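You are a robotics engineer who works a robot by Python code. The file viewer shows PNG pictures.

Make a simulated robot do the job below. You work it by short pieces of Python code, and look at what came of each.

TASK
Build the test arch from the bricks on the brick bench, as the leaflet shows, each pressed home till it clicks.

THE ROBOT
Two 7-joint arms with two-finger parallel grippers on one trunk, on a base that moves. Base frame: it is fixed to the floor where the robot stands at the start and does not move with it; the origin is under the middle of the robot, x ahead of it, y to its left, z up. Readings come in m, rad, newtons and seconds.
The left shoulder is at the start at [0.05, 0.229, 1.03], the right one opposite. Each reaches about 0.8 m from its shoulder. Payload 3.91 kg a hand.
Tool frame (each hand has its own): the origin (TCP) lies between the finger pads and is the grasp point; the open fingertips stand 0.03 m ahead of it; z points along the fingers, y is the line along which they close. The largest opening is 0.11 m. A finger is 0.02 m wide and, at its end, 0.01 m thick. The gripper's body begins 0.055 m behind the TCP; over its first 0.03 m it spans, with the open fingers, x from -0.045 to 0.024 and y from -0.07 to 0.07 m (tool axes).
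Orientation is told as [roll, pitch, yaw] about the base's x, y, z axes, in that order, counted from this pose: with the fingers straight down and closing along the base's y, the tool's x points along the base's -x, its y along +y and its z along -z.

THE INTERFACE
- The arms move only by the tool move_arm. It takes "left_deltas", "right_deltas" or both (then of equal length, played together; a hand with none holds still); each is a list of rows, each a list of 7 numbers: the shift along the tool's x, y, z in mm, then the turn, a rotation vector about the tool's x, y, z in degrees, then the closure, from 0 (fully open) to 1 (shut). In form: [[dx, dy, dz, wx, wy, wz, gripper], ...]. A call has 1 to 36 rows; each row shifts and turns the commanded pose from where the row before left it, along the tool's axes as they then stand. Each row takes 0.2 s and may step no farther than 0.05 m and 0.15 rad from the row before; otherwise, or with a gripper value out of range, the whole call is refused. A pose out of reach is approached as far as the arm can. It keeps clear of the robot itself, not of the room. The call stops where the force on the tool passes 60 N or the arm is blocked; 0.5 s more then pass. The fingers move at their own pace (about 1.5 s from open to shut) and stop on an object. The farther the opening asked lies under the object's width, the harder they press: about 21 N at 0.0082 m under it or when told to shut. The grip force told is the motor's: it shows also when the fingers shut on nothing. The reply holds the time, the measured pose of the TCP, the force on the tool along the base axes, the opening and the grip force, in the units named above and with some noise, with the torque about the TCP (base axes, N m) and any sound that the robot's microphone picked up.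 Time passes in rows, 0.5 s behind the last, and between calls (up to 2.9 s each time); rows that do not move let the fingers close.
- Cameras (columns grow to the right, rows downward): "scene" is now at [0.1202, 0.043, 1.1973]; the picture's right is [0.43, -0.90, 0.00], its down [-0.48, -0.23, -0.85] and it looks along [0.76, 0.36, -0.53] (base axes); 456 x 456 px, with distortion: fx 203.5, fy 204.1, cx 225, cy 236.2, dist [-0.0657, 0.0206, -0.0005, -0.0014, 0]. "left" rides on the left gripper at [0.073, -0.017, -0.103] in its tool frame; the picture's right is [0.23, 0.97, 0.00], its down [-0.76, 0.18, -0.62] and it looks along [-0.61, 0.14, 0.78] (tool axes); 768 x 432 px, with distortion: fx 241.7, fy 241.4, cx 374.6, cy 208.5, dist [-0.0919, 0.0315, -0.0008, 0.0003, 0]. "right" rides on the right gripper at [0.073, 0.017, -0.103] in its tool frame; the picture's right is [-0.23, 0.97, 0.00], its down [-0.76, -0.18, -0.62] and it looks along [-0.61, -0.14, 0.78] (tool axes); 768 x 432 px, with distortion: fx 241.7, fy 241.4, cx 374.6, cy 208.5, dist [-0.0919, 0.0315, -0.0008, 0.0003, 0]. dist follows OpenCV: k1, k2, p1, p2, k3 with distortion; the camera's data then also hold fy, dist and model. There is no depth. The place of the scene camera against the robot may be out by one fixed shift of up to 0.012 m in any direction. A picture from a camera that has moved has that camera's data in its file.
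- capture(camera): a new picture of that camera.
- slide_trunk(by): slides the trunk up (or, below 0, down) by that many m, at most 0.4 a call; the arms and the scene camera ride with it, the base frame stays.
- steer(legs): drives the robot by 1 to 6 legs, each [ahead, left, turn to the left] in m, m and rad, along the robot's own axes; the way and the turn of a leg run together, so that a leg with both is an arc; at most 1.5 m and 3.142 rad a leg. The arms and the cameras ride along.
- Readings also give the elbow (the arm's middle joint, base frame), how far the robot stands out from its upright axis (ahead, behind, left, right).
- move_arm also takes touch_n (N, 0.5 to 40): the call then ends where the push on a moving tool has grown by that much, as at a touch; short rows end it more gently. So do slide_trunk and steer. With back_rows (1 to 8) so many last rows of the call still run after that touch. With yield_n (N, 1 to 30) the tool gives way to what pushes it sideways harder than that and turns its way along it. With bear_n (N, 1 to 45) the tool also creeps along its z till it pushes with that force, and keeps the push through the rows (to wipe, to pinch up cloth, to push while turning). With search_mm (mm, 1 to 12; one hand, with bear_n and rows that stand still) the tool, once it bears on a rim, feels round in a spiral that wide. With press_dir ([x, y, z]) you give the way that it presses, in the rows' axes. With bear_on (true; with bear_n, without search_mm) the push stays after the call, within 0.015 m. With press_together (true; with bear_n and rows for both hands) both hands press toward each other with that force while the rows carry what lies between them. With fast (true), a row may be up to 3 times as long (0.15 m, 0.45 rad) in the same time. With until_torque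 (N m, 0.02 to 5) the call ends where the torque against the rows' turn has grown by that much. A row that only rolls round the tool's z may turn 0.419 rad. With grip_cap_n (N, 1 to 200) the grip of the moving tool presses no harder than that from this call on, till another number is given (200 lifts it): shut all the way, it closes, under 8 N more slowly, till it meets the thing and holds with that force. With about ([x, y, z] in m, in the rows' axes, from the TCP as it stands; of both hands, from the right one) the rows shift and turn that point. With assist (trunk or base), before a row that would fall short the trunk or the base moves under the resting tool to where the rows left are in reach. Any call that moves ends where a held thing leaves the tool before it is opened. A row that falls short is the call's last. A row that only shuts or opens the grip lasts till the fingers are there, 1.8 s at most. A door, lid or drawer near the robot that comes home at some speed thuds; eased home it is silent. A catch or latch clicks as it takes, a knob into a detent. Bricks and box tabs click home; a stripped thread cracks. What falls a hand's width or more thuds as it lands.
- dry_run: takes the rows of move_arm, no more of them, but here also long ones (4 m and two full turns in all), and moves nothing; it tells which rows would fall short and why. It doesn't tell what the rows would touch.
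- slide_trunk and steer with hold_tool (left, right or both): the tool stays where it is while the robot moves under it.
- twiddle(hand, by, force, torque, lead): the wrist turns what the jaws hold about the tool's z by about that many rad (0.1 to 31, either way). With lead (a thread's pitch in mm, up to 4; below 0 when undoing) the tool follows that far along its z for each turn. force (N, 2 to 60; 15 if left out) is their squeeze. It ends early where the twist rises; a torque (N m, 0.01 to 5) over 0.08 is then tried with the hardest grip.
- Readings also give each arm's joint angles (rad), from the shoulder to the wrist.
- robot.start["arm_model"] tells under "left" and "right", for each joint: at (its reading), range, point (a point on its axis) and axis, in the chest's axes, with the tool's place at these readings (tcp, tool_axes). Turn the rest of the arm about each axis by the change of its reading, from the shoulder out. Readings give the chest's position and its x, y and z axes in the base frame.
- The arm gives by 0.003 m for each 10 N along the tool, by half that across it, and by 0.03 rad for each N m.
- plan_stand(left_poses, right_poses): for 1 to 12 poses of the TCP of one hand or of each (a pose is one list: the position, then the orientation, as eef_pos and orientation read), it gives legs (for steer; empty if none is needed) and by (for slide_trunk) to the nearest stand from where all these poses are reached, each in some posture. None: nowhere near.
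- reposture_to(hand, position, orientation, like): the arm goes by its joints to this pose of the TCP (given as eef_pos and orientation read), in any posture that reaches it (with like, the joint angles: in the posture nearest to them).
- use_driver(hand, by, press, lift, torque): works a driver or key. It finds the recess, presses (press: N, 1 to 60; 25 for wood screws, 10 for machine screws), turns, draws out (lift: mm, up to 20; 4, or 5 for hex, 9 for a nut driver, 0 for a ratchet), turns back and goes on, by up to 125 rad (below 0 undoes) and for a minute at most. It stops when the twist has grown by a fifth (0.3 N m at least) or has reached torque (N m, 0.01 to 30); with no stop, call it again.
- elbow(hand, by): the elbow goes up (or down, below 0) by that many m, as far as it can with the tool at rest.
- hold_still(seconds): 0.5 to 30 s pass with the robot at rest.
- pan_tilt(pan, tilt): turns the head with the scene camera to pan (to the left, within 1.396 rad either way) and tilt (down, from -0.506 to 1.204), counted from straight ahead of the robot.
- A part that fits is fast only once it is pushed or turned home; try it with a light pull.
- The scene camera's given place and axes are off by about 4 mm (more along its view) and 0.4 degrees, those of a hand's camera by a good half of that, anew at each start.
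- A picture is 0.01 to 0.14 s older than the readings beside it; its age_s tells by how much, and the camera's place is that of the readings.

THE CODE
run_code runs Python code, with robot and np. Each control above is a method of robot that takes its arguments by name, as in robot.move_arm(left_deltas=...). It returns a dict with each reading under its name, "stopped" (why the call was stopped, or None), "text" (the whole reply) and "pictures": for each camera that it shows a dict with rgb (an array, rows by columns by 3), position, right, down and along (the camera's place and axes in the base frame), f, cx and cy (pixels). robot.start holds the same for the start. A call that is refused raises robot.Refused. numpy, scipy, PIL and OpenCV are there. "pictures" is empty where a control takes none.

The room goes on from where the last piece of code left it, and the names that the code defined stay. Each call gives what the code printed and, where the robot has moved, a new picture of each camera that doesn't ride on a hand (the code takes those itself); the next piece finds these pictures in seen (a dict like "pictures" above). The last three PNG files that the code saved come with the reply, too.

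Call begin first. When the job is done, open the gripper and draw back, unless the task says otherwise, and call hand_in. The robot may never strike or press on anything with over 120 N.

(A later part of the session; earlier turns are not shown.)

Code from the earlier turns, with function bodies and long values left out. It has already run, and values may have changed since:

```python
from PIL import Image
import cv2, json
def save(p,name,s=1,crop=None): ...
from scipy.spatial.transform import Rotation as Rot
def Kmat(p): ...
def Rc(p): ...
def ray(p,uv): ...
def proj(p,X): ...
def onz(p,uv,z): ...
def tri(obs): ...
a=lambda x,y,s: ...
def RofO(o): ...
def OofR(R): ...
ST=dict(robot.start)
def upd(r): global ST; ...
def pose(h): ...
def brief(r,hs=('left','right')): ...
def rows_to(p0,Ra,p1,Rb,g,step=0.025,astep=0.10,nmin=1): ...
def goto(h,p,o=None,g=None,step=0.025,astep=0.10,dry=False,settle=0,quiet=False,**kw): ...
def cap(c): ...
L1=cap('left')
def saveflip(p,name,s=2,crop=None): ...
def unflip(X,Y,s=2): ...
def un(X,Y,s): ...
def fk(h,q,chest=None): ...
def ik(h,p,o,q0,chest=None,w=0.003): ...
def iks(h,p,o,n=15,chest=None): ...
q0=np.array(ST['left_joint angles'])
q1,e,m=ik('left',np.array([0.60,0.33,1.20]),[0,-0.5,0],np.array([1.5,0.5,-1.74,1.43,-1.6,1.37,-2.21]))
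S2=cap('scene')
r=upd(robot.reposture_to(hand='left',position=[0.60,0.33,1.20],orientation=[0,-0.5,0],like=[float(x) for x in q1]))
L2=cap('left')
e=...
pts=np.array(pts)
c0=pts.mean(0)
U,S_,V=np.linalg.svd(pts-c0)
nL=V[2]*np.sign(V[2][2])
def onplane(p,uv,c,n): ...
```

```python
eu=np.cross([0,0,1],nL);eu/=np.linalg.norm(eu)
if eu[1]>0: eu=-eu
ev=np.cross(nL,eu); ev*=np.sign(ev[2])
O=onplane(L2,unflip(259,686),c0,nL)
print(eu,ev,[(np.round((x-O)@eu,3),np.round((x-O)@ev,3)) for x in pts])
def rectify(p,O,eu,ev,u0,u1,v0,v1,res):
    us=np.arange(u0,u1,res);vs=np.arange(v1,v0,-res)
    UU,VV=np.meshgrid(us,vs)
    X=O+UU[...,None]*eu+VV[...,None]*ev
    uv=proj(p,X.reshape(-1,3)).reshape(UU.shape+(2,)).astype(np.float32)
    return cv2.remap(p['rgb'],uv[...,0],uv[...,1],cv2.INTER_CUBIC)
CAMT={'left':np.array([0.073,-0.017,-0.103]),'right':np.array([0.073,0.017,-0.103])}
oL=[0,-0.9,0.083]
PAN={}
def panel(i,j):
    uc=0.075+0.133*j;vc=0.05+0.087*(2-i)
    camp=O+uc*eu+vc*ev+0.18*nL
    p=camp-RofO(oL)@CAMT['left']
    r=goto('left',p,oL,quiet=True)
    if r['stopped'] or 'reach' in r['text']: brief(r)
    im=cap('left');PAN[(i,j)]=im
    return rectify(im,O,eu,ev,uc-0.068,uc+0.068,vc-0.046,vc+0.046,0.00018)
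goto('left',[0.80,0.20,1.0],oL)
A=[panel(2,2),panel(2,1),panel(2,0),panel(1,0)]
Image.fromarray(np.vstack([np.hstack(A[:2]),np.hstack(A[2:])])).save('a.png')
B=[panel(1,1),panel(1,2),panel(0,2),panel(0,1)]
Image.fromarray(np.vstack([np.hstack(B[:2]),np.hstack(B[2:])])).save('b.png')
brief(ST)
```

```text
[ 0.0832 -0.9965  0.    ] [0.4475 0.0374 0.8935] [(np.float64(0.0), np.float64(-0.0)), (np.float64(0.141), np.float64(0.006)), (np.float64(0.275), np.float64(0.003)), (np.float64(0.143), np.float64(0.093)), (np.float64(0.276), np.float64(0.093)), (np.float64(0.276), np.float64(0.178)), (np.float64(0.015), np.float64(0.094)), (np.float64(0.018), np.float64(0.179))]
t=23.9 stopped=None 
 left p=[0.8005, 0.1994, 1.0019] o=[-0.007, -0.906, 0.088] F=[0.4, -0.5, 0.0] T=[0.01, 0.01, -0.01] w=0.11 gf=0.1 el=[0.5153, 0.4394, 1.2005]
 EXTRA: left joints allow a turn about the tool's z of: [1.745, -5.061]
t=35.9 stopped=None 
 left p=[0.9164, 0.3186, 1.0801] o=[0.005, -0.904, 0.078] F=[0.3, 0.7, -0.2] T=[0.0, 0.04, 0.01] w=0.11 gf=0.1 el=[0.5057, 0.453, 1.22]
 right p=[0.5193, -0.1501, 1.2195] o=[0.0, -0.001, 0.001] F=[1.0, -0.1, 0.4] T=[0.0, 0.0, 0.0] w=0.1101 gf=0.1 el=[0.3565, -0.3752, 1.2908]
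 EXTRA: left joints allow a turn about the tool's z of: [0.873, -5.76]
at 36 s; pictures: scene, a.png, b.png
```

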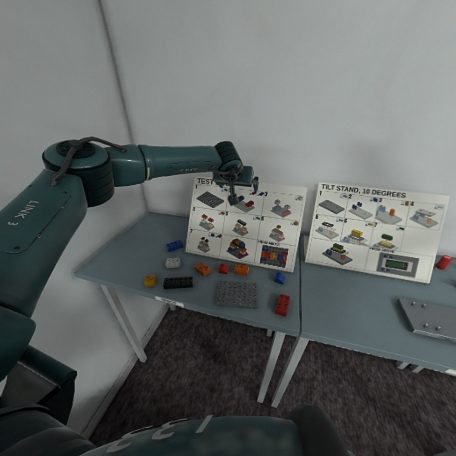

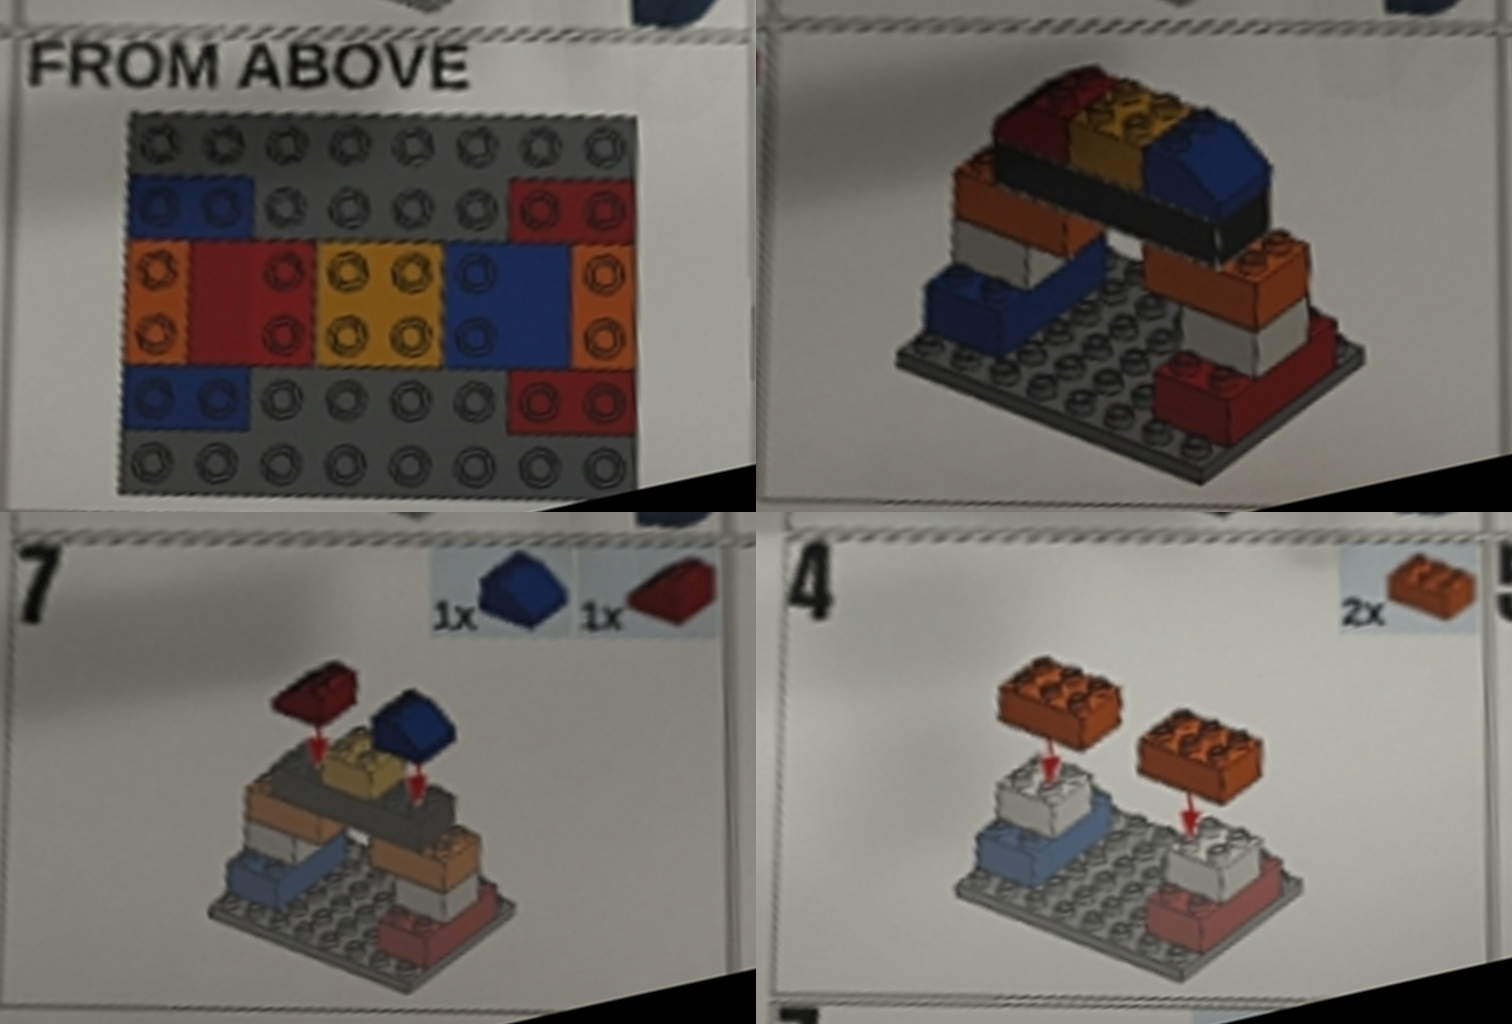

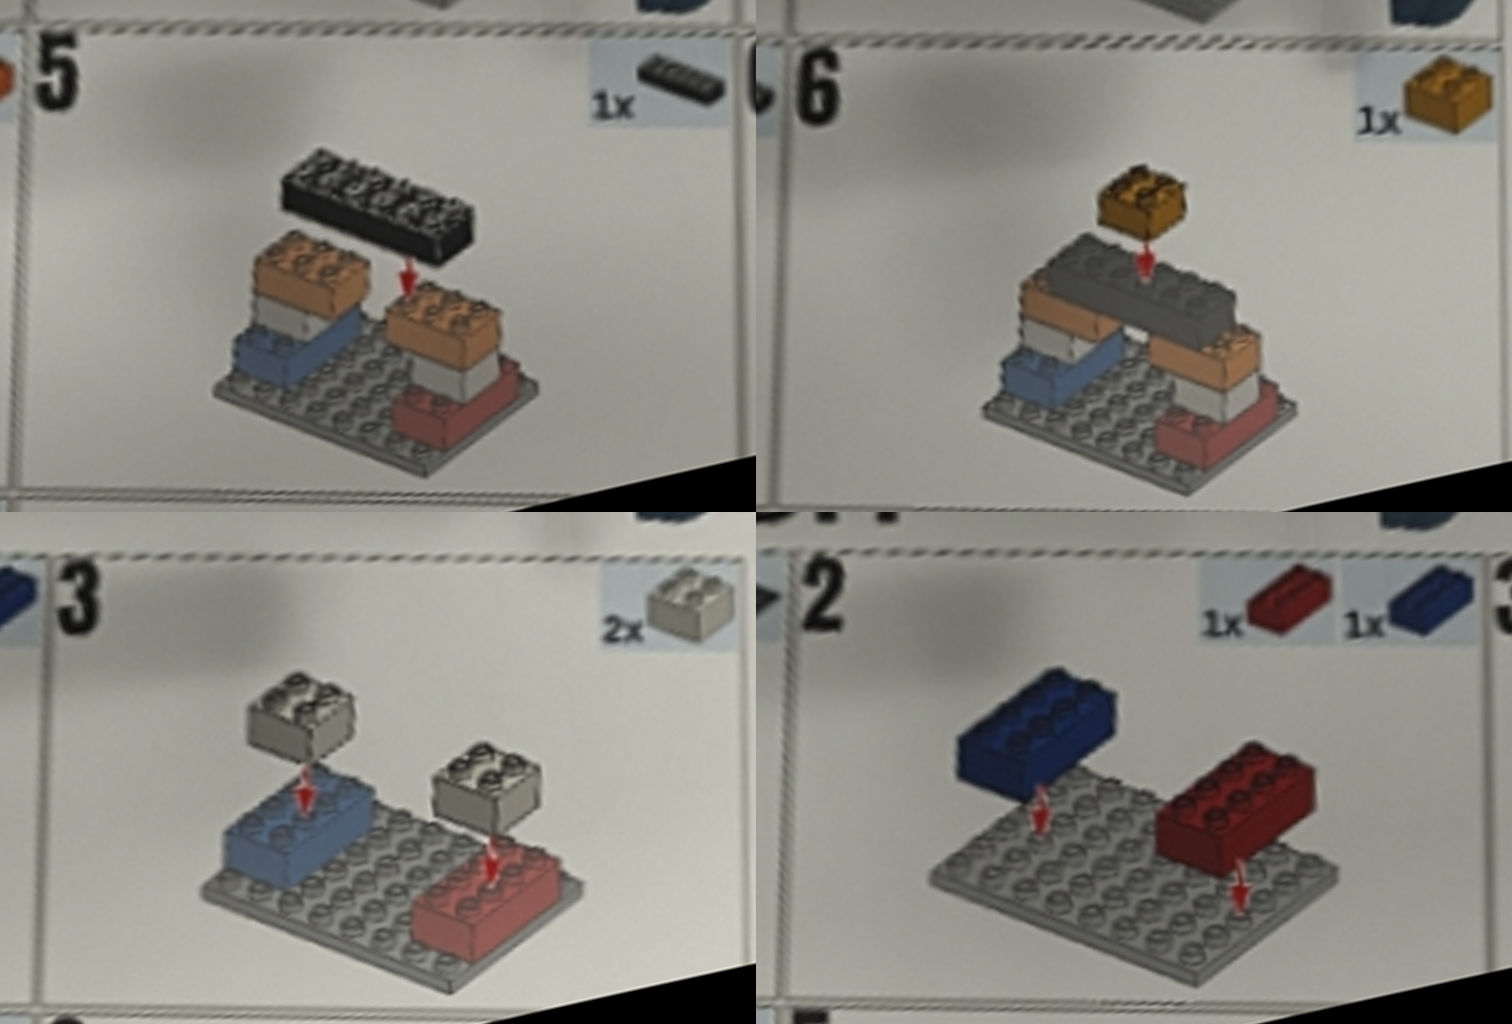

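```python
goto('left',[0.78,0.32,1.08],[0,-0.5,0.0],quiet=True)
goto('left',[0.68,0.24,0.98],[0,0,0.0],settle=1)
V1=cap('left')
goto('left',[0.68,0.50,0.98],[0,0,0.0],settle=1)
V2=cap('left')
saveflip(V1,'a.png',2);saveflip(V2,'b.png',2)
```

```text
t=39.6 stopped=None 
 left p=[0.6805, 0.239, 0.9811] o=[-0.001, -0.001, 0.001] F=[0.0, -0.9, 0.5] T=[-0.01, 0.02, -0.01] w=0.11 gf=0.1 el=[0.4972, 0.4718, 1.2247]
 EXTRA: left joints allow a turn about the tool's z of: [0.698, -5.411]
t=42.4 stopped=None 
 left p=[0.6797, 0.501, 0.9778] o=[-0.001, -0.001, 0.003] F=[-0.2, 0.5, -0.3] T=[0.01, 0.0, 0.02] w=0.11 gf=0.1 el=[0.3941, 0.5879, 1.1993]
 EXTRA: left joints allow a turn about the tool's z of: [0.175, -5.76]
at 42 s; pictures: scene, a.png, b.png
```

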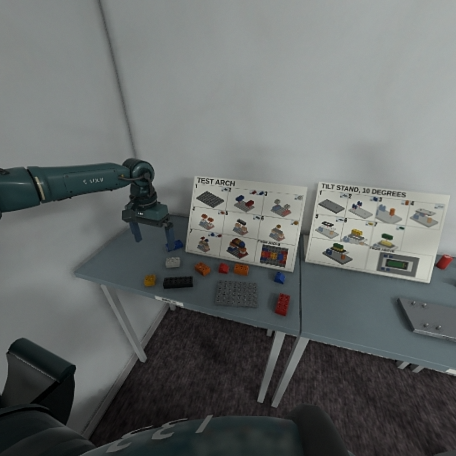

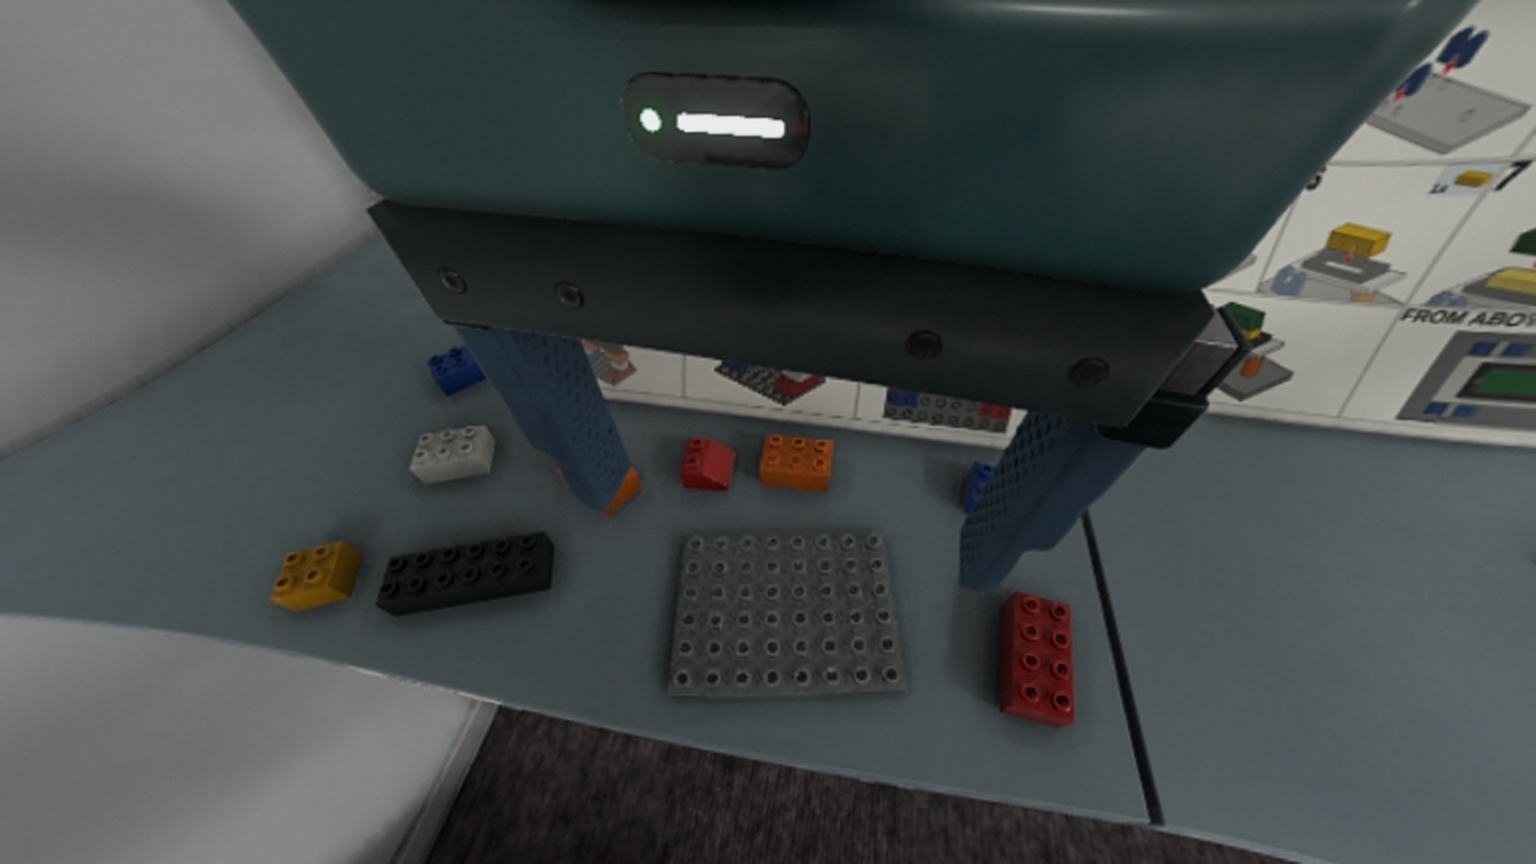

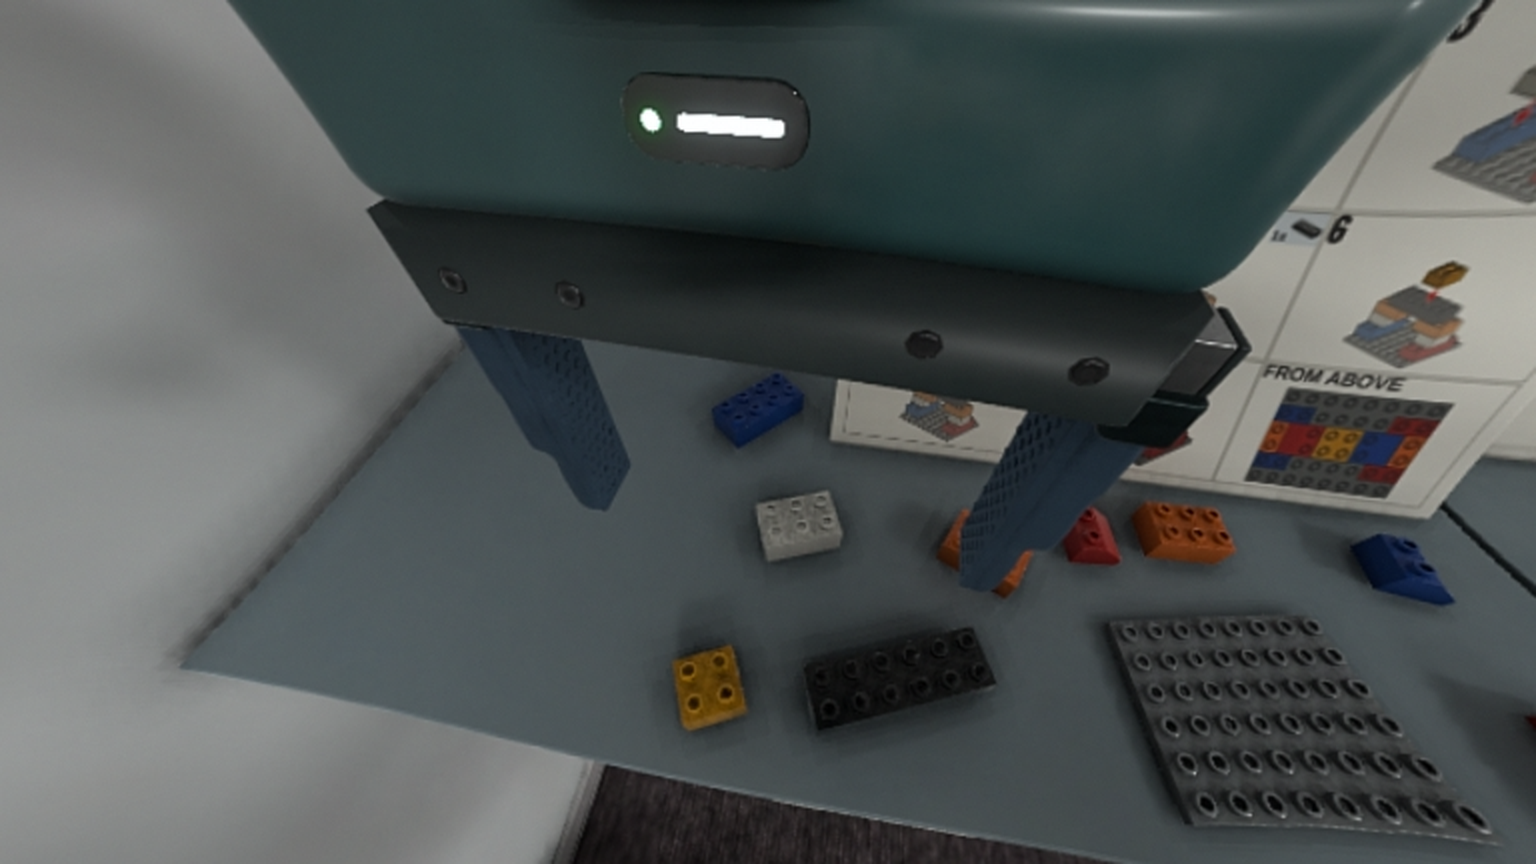

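```python
goto('left',[0.86,0.62,1.02],[0,-0.8,0.0],dry=True)
goto('left',[0.86,0.62,1.02],[0,-0.8,0.0],settle=1)
V3=cap('left');saveflip(V3,'a.png',2)
ims=[]
for pan,tilt in [(-0.5,0.6),(-1.35,0.5)]:
    upd(robot.pan_tilt(pan=pan,tilt=tilt));ims.append(cap('scene'))
save(ims[0],'b.png',2.5);save(ims[1],'c.png',2.5)
upd(robot.pan_tilt(pan=0.35,tilt=0.6));
```

```text
left hand would fall short: row 6, 7, 8, 9 (row 6: joint 7 at its end (1 is at the shoulder); short by 0.012 m and 0.035 rad; another posture of the arm reaches the last pose; with assist the robot looks for a place from which the rows are in reach)
t=44.7 stopped=None 
 left p=[0.7897, 0.572, 1.0031] o=[0.001, -0.483, -0.001] F=[-0.1, -0.3, -0.1] T=[0.01, 0.02, 0.02] w=0.11 gf=0.1 el=[0.4025, 0.5896, 1.1628]
 EXTRA: left hand out of reach, approached as far as the arm can: row 6 (row 6: joint 7 at its end (1 is at the shoulder); short by 0.013 m and 0.035 rad) | left joints allow a turn about the tool's z of: [0.0, -5.934]
at 50 s; pictures: scene, a.png, b.png, c.png
```

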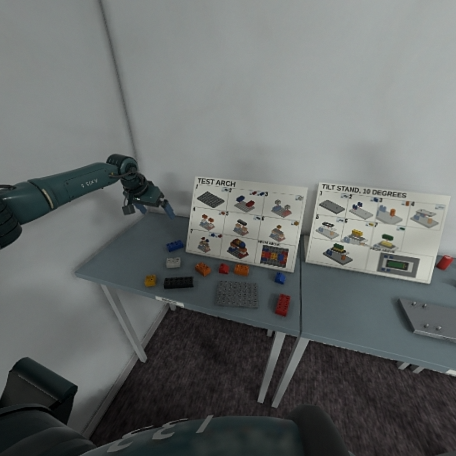

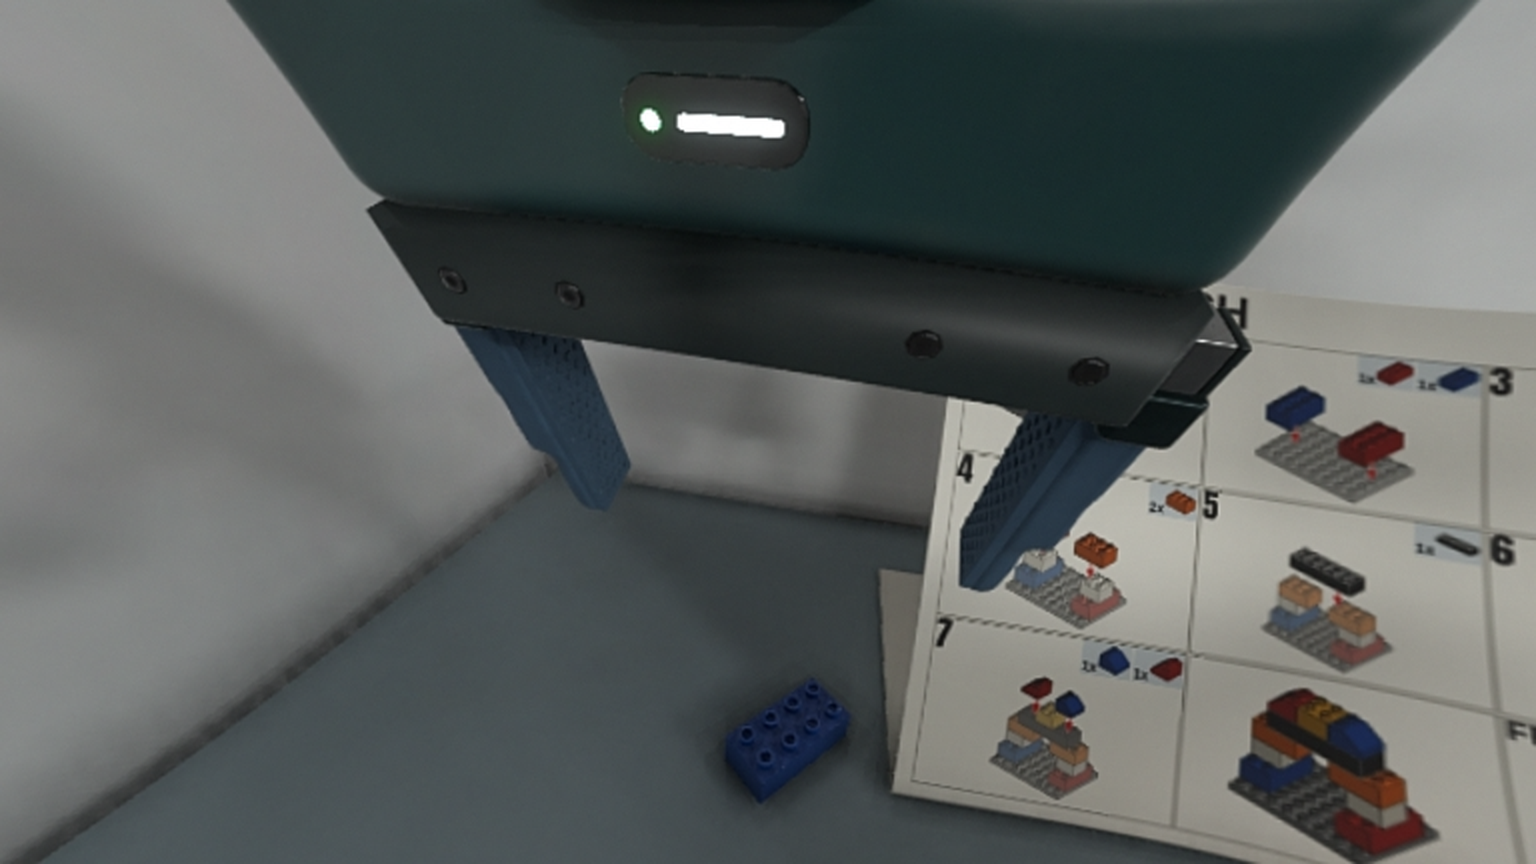

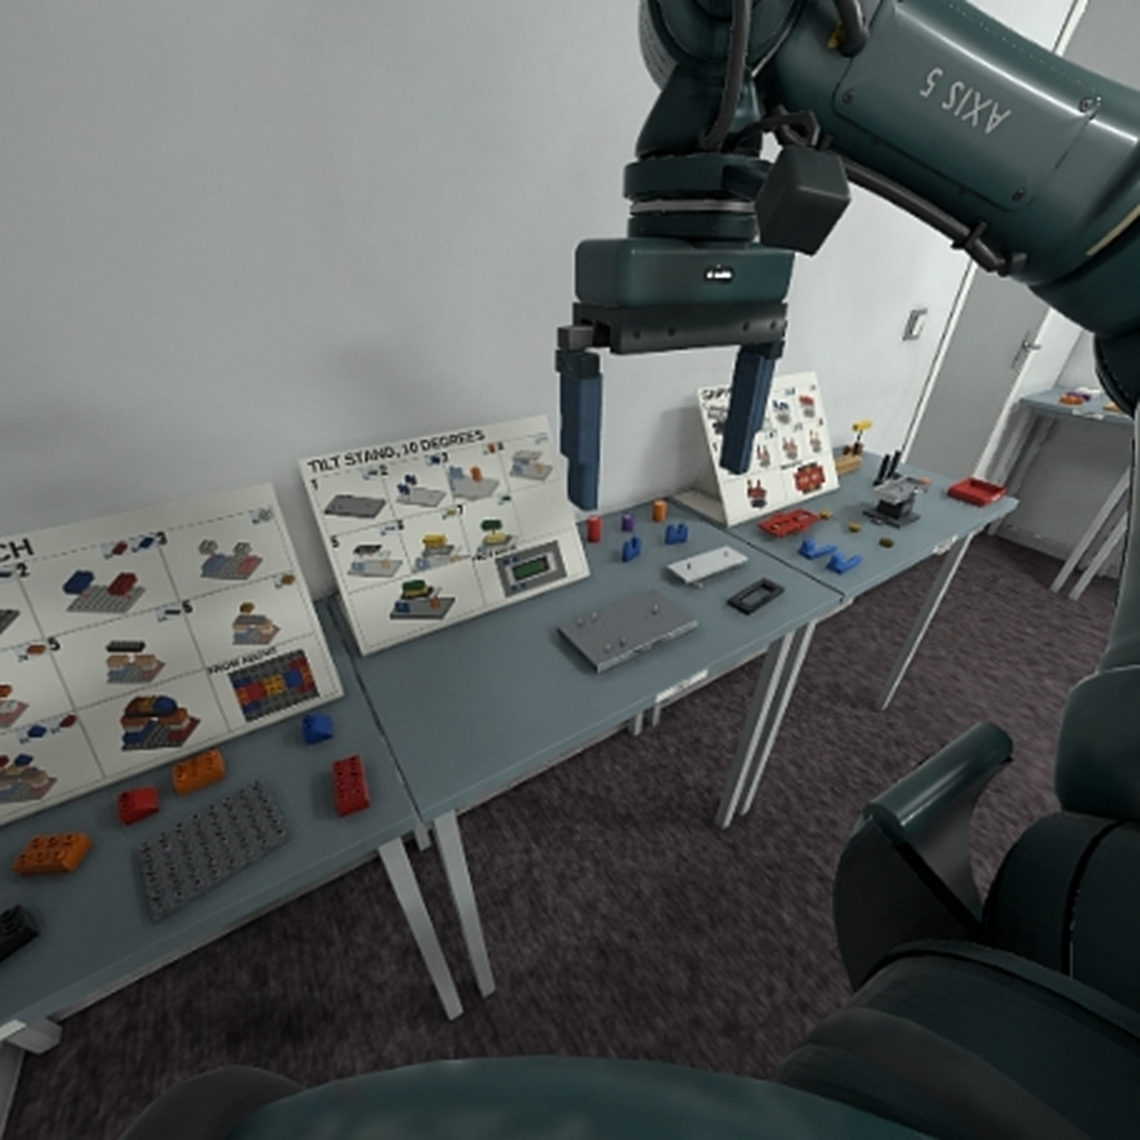

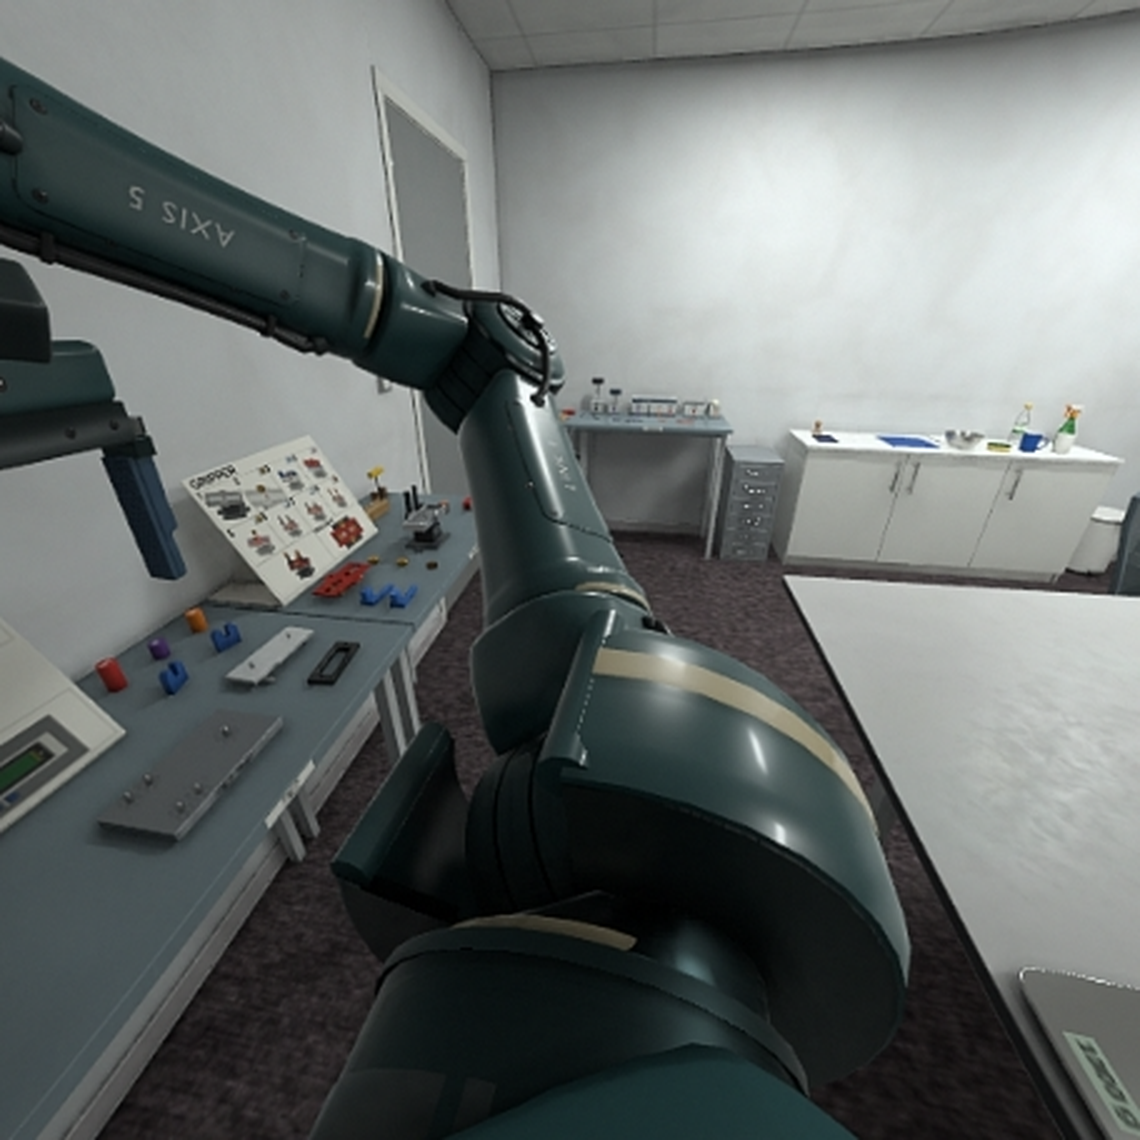

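```python
goto('left',[0.62,0.36,1.12],[0,-0.5,0.0])
print(ST['left_joint angles'])
goto('right',[0.52,-0.15,1.12],[0,0.45,0],dry=True)
goto('right',[0.52,-0.15,1.12],[0,0.45,0])
V4=cap('right');saveflip(V4,'a.png',2)
q0=np.array(ST['left_joint angles'])
q1,e,m=ik('left',np.array([0.72,0.30,1.20]),[0,-1.2,0],np.array([1.8,0.8,-1.74,1.8,1.6,-1.37,0.9]))
print(q1,e,m)
for t in np.linspace(0,1,11):
    p,R,pts=fk('left',q0+(q1-q0)*t);print(np.round(p,2),np.round(pts[3],2),np.round(pts[5],2))
```

```text
t=52.8 stopped=None 
 left p=[0.622, 0.36, 1.1205] o=[0.003, -0.495, -0.001] F=[0.4, 0.7, 0.6] T=[-0.03, 0.0, 0.01] w=0.11 gf=0.0 el=[0.3665, 0.5985, 1.2146]
 EXTRA: left joints allow a turn about the tool's z of: [0.873, -5.061]
[1.986, 1.124, -1.559, 2.117, -1.632, 1.539, -2.149]
every row is in reach
t=54.3 stopped=None 
 right p=[0.5197, -0.1511, 1.1199] o=[0.001, 0.451, 0.002] F=[-0.8, -0.6, -0.7] T=[0.02, -0.02, -0.01] w=0.1101 gf=0.1 el=[0.3967, -0.3676, 1.2545]
 EXTRA: right joints allow a turn about the tool's z of: [5.411, -0.873]
[ 1.763   0.9318 -1.3748  2.1039  0.7388 -1.3412  1.2119] 5.54296015373007e-06 0.4094162204150851
[0.62 0.36 1.12] [0.37 0.6  1.21] [0.53 0.36 1.29]
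[0.61 0.28 1.13] [0.37 0.6  1.21] [0.53 0.35 1.29]
[0.59 0.22 1.16] [0.38 0.59 1.21] [0.53 0.35 1.29]
[0.58 0.17 1.21] [0.39 0.59 1.21] [0.54 0.34 1.28]
[0.59 0.15 1.26] [0.39 0.59 1.21] [0.54 0.33 1.28]
[0.61 0.15 1.31] [0.4  0.58 1.21] [0.54 0.33 1.28]
[0.64 0.17 1.34] [0.4  0.58 1.2 ] [0.54 0.32 1.28]
[0.68 0.2  1.34] [0.41 0.58 1.2 ] [0.54 0.32 1.28]
[0.71 0.24 1.31] [0.41 0.57 1.2 ] [0.54 0.31 1.27]
[0.73 0.27 1.26] [0.42 0.57 1.2 ] [0.54 0.31 1.27]
[0.72 0.3  1.2 ] [0.42 0.57 1.19] [0.54 0.3  1.27]
at 54 s; pictures: scene, a.png
```

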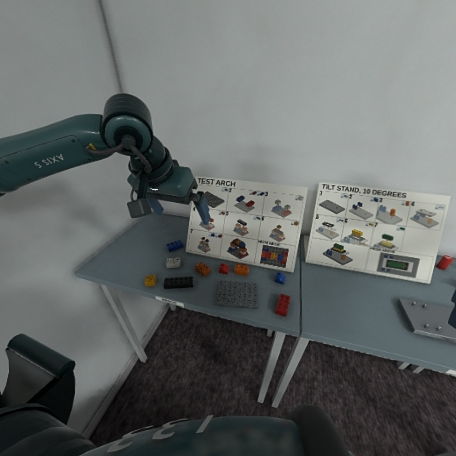

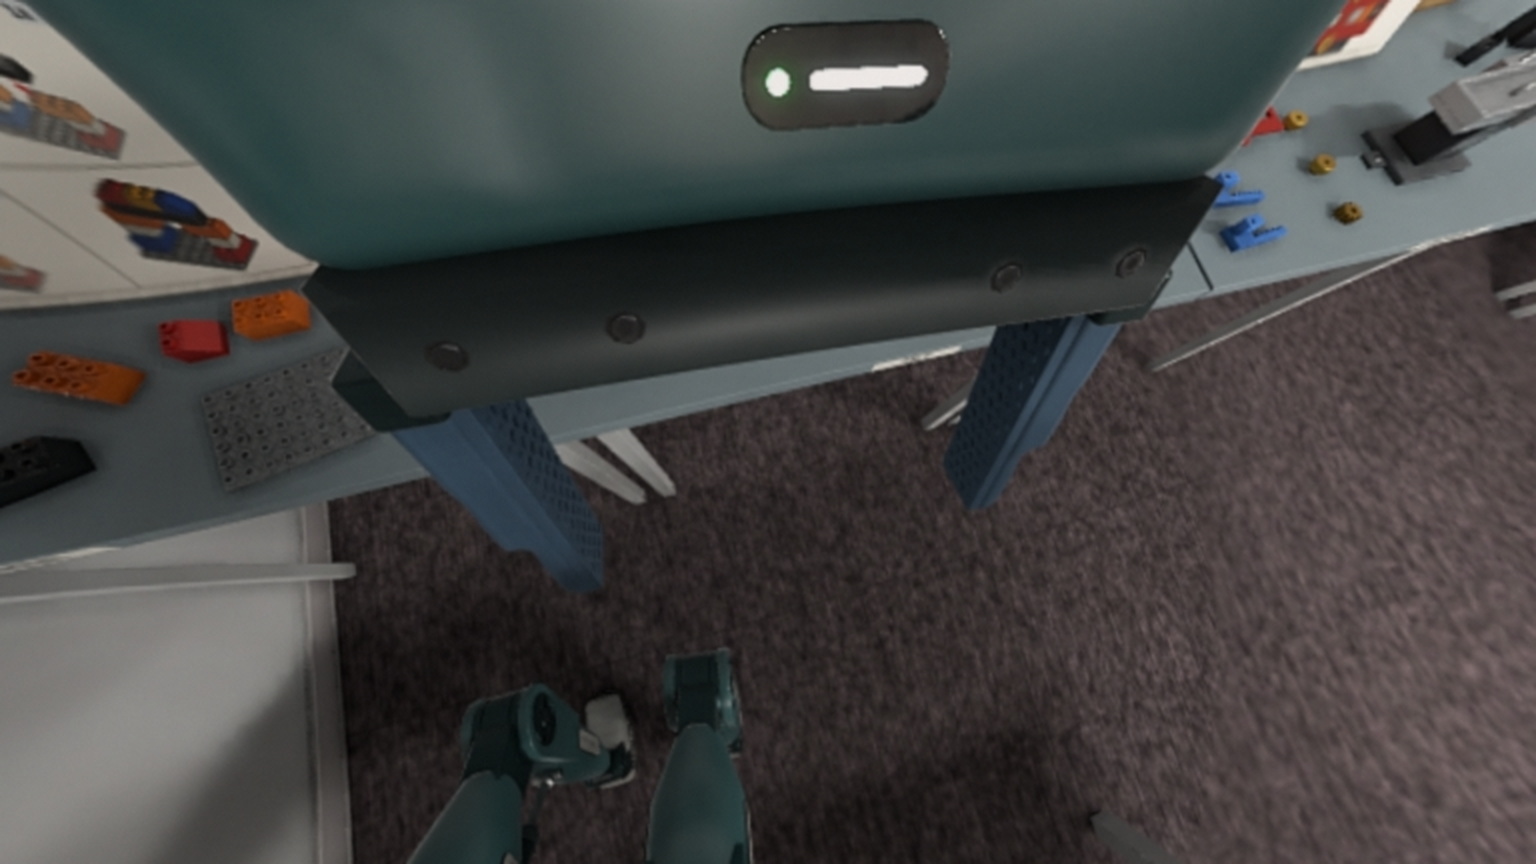

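```python
for z in (0.0,0.2,0.4,0.5): print(z,onz(V4,unflip(700,652),z),onz(V4,unflip(605,698),z))
goto('right',[0.50,-0.17,1.15],[0,0,0],quiet=True)
r=upd(robot.reposture_to(hand='left',position=[0.72,0.30,1.20],orientation=[0,-1.2,0],like=[float(x) for x in q1]));brief(r,('left',));print(ST['left_joint angles'])
q=np.array(ST['left_joint angles'])
for p,o in [([0.90,0.62,0.96],[0,-1.2,-0.3]),([0.88,0.62,0.96],[0,-1.2,-0.5]),([0.92,0.60,0.98],[0,-1.3,-0.1])]:
    for d in ([0,0,0],[0.08,0.05,0]):
        qq,e,m=ik('left',np.array(p),o,q,chest=np.array(ST['chest position'])+d);print(p,o,d,np.round(qq,2),round(e,4),round(m,2))
```

```text
0.0 [ 0.3031 -0.0066  0.    ] [0.2461 0.2299 0.    ]
0.2 [ 0.3348 -0.0272  0.2   ] [0.287  0.1713 0.2   ]
0.4 [ 0.3665 -0.0478  0.4   ] [0.3278 0.1127 0.4   ]
0.5 [ 0.3824 -0.058   0.5   ] [0.3483 0.0834 0.5   ]
t=60.1 stopped=None 
 left p=[0.7194, 0.2988, 1.1988] o=[-0.008, -1.197, 0.006] F=[-0.4, 0.2, 1.3] T=[-0.01, -0.02, 0.02] w=0.11 gf=0.1 el=[0.4235, 0.5657, 1.2032]
[1.817, 0.937, -1.445, 2.11, 0.747, -1.319, 1.248]
[0.9, 0.62, 0.96] [0, -1.2, -0.3] [0, 0, 0] [ 1.32  0.65 -1.44  0.13 -0.32  0.8   1.64] 0.0231 0.1
[0.9, 0.62, 0.96] [0, -1.2, -0.3] [0.08, 0.05, 0] [ 1.24  1.17 -1.51  1.19 -0.43  0.29  1.88] 0.0 1.06
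[0.88, 0.62, 0.96] [0, -1.2, -0.5] [0, 0, 0] [ 1.34  0.7  -1.73  0.13 -0.02  1.01  1.53] 0.0592 0.1
[0.88, 0.62, 0.96] [0, -1.2, -0.5] [0.08, 0.05, 0] [ 1.06  1.17 -1.23  1.09 -0.48  0.59  1.76] 0.0 1.06
[0.92, 0.6, 0.98] [0, -1.3, -0.1] [0, 0, 0] [ 1.27  0.78 -1.37  0.56 -0.41  0.33  1.8 ] 0.0 0.53
[0.92, 0.6, 0.98] [0, -1.3, -0.1] [0.08, 0.05, 0] [ 0.57  0.83 -0.28  1.33  1.07 -0.48 -0.21] 0.0 1.19
at 60 s; pictures: scene
```

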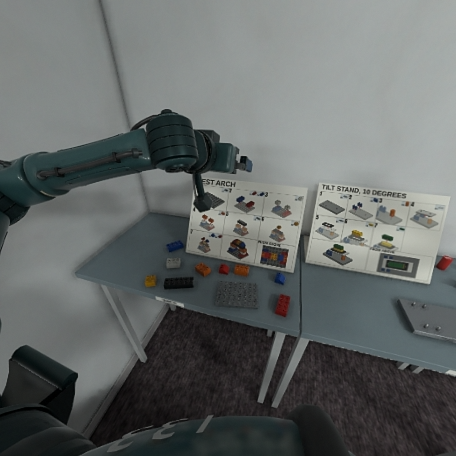

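```python
r=upd(robot.steer(legs=[[0.10,0.03,0.0]]));brief(r);print(ST['chest position'],ST['stands out'])
goto('left',[0.80,0.58,1.08],[0,-0.9,0],quiet=True);print(ST['left_joint angles'])
goto('left',[0.92,0.63,0.97],[0,-0.9,-0.3],dry=True)
brief(ST)
```

```text
t=61.6 stopped=None 
 left p=[0.8196, 0.3294, 1.1997] o=[-0.002, -1.198, 0.001] F=[1.0, -1.0, 0.2] T=[-0.01, 0.02, 0.01] w=0.11 gf=0.0 el=[0.5205, 0.6, 1.2009]
 right p=[0.6013, -0.1402, 1.1503] o=[-0.003, 0.003, -0.007] F=[-0.6, 0.0, -0.2] T=[0.02, 0.03, 0.02] w=0.1101 gf=0.0 el=[0.4376, -0.3726, 1.2497]
[0.28, 0.1308, 1.1517] [0.573, 0.295, 0.529, 0.568]
[1.593, 1.513, -1.447, 1.873, 1.25, -0.874, 0.471]
every row is in reach
t=64.5 stopped=None 
 left p=[0.8004, 0.5802, 1.0804] o=[-0.003, -0.903, 0.0] F=[-0.2, -0.2, 0.3] T=[-0.01, -0.05, 0.02] w=0.11 gf=0.0 el=[0.3693, 0.6671, 1.152]
 right p=[0.6013, -0.1402, 1.1504] o=[-0.002, 0.001, -0.005] F=[-0.5, -0.5, -0.3] T=[0.01, -0.01, 0.01] w=0.1101 gf=0.0 el=[0.4319, -0.3747, 1.2508]
 EXTRA: left joints allow a turn about the tool's z of: [3.491, -2.443]
at 64 s; pictures: scene
```

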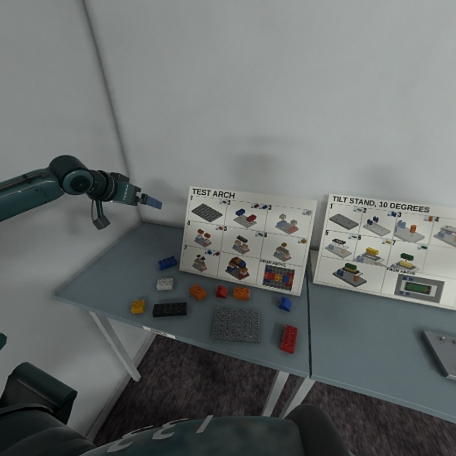

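```python
goto('left',[0.93,0.63,0.97],[0,-0.9,-0.3],settle=1)
V5=cap('left');saveflip(V5,'a.png',2);print(ST['left_joint angles'],V5['position'])
```

```text
t=66.7 stopped=None 
 left p=[0.9288, 0.6311, 0.9692] o=[-0.003, -0.901, -0.294] F=[-0.1, -0.3, 0.4] T=[-0.01, 0.03, -0.01] w=0.11 gf=0.2 el=[0.4965, 0.6182, 1.1223]
 EXTRA: left joints allow a turn about the tool's z of: [2.269, -4.014]
[1.333, 1.058, -1.41, 0.944, 2.032, -0.681, -0.693] [0.8049 0.6517 0.9767]
at 67 s; pictures: scene, a.png
```

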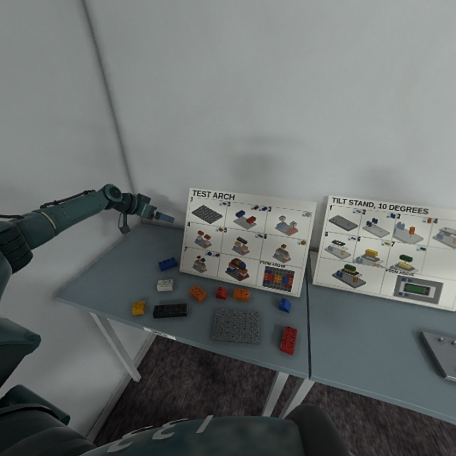

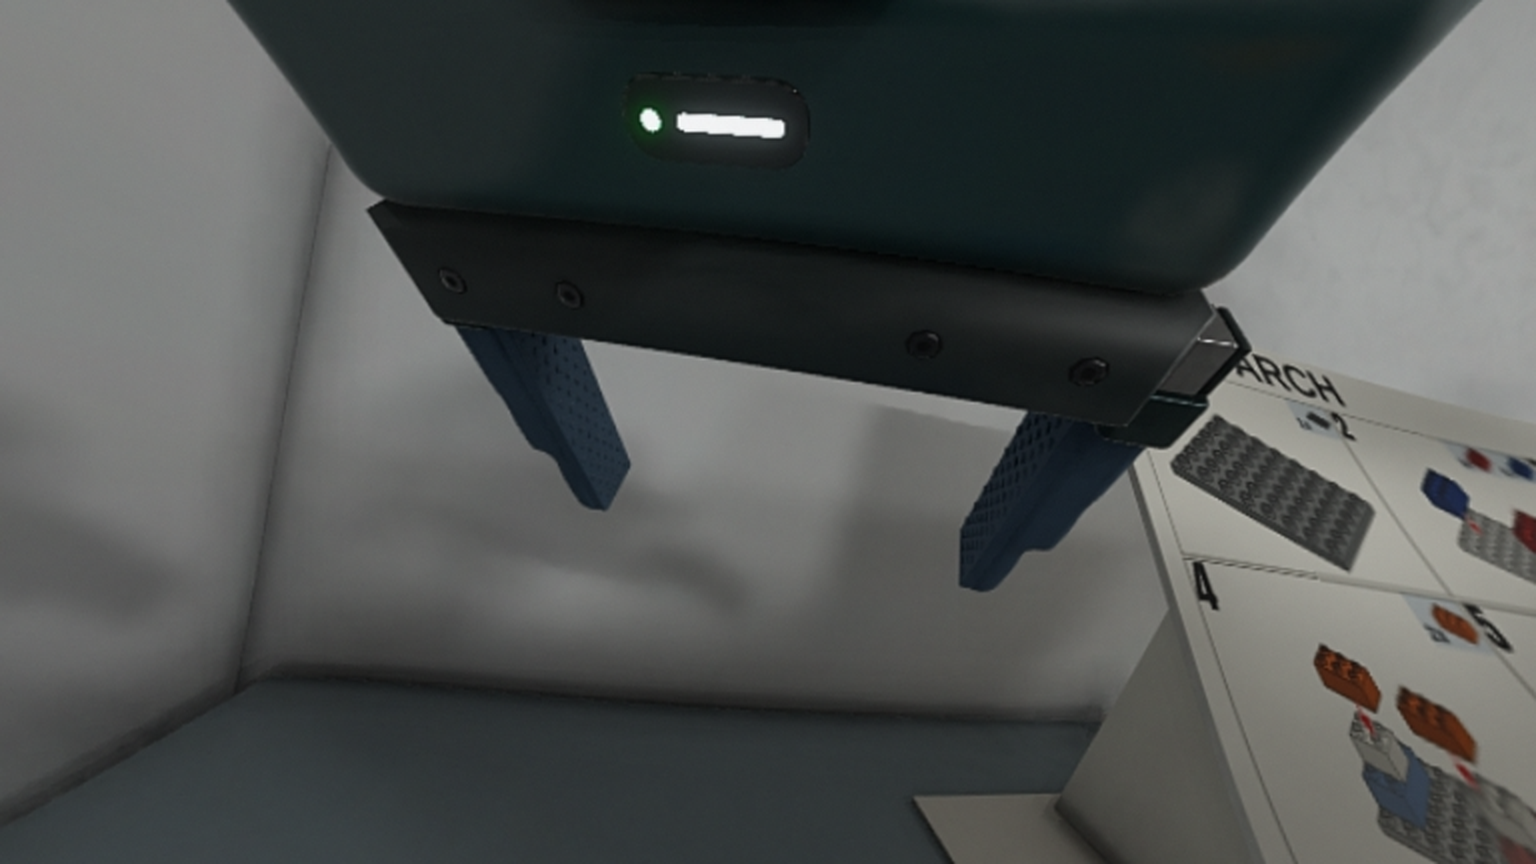

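```python
for uv in [(270,678),(700,705),(1090,725),(915,797),(1057,795),(0,825),(235,695)]: print(uv,onz(V5,unflip(*uv),0.80))
print('corner',tri([(V5,unflip(243,660)),(V3,unflip(548,455))]))
print('topR',onplane(S2,un(306,187,1),c0,nL),'topL',onplane(S2,un(195,177,1),c0,nL))
goto('left',[0.78,0.55,1.12],[0,-0.8,0],quiet=True)
goto('left',[0.78,0.33,1.20],[0,-0.8,0],quiet=True)
brief(ST,('left',));print(ST['left_joint angles'])
```

```text
(270, 678) [1.0808 0.8622 0.8   ]
(700, 705) [1.1017 0.6297 0.8   ]
(1090, 725) [1.1132 0.3278 0.8   ]
(915, 797) [1.0312 0.513  0.8   ]
(1057, 795) [1.0366 0.4199 0.8   ]
(0, 825) [1.0039 0.862  0.8   ]
(235, 695) [1.0657 0.8639 0.8   ]
corner (array([1.0588, 0.8575, 0.8252]), [array([-1.1,  3.2]), array([ 0. , -1.4])])
topR [1.0008 0.1013 1.0686] topL [0.9667 0.4969 1.0665]
t=71.6 stopped=None 
 left p=[0.7798, 0.329, 1.2029] o=[-0.004, -0.798, 0.005] F=[0.2, 0.2, -0.5] T=[-0.02, 0.03, 0.03] w=0.11 gf=0.1 el=[0.5251, 0.5869, 1.2315]
 EXTRA: left joints allow a turn about the tool's z of: [4.014, -1.92]
[1.958, 0.878, -1.382, 1.981, 1.283, -1.553, 1.082]
at 72 s; pictures: scene
```

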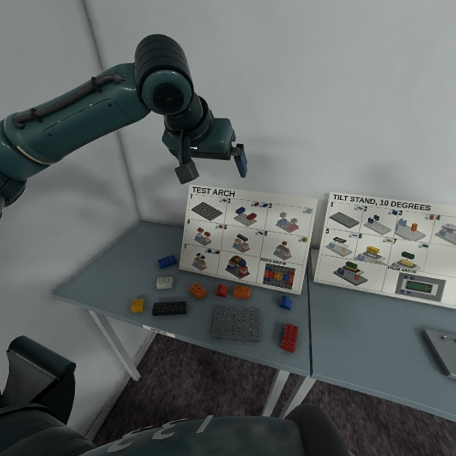

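```python
p,R=pose('left')
Ra=R@Rot.from_rotvec([0,0,1.57]).as_matrix();Rb=RofO([0,-0.8,0])@Rot.from_rotvec([0,0,3.14]).as_matrix()
goto('left',[0.85,0.28,1.20],Ra,astep=0.14,quiet=True)
goto('left',[0.90,0.24,1.20],Rb,astep=0.14)
goto('left',[1.02,0.22,1.16],Rb,dry=True)
```

```text
t=77.5 stopped=None 
 left p=[0.9004, 0.2392, 1.2013] o=[0.002, 0.798, -3.142] F=[-0.3, -0.3, -0.6] T=[-0.03, 0.0, 0.02] w=0.11 gf=0.1 el=[0.586, 0.4748, 1.281]
 EXTRA: left joints allow a turn about the tool's z of: [0.873, -6.109]
every row is in reach
at 77 s; pictures: scene
```

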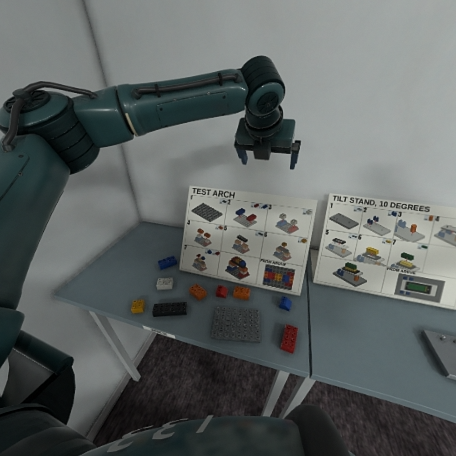

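```python
goto('left',[1.02,0.22,1.16],Rb,touch_n=4)
V6=cap('left');save(V6,'a.png',2);print(V6['position'])
```

```text
t=83.0 stopped=None 
 left p=[1.0212, 0.2233, 1.159] o=[0.001, 0.806, -3.139] F=[0.1, -0.1, -0.3] T=[-0.01, 0.0, -0.02] w=0.11 gf=0.0 el=[0.6259, 0.3714, 1.2377]
 EXTRA: left joints allow a turn about the tool's z of: [0.524, -5.585]
[0.9975 0.239  1.2831]
at 83 s; pictures: scene, a.png
```

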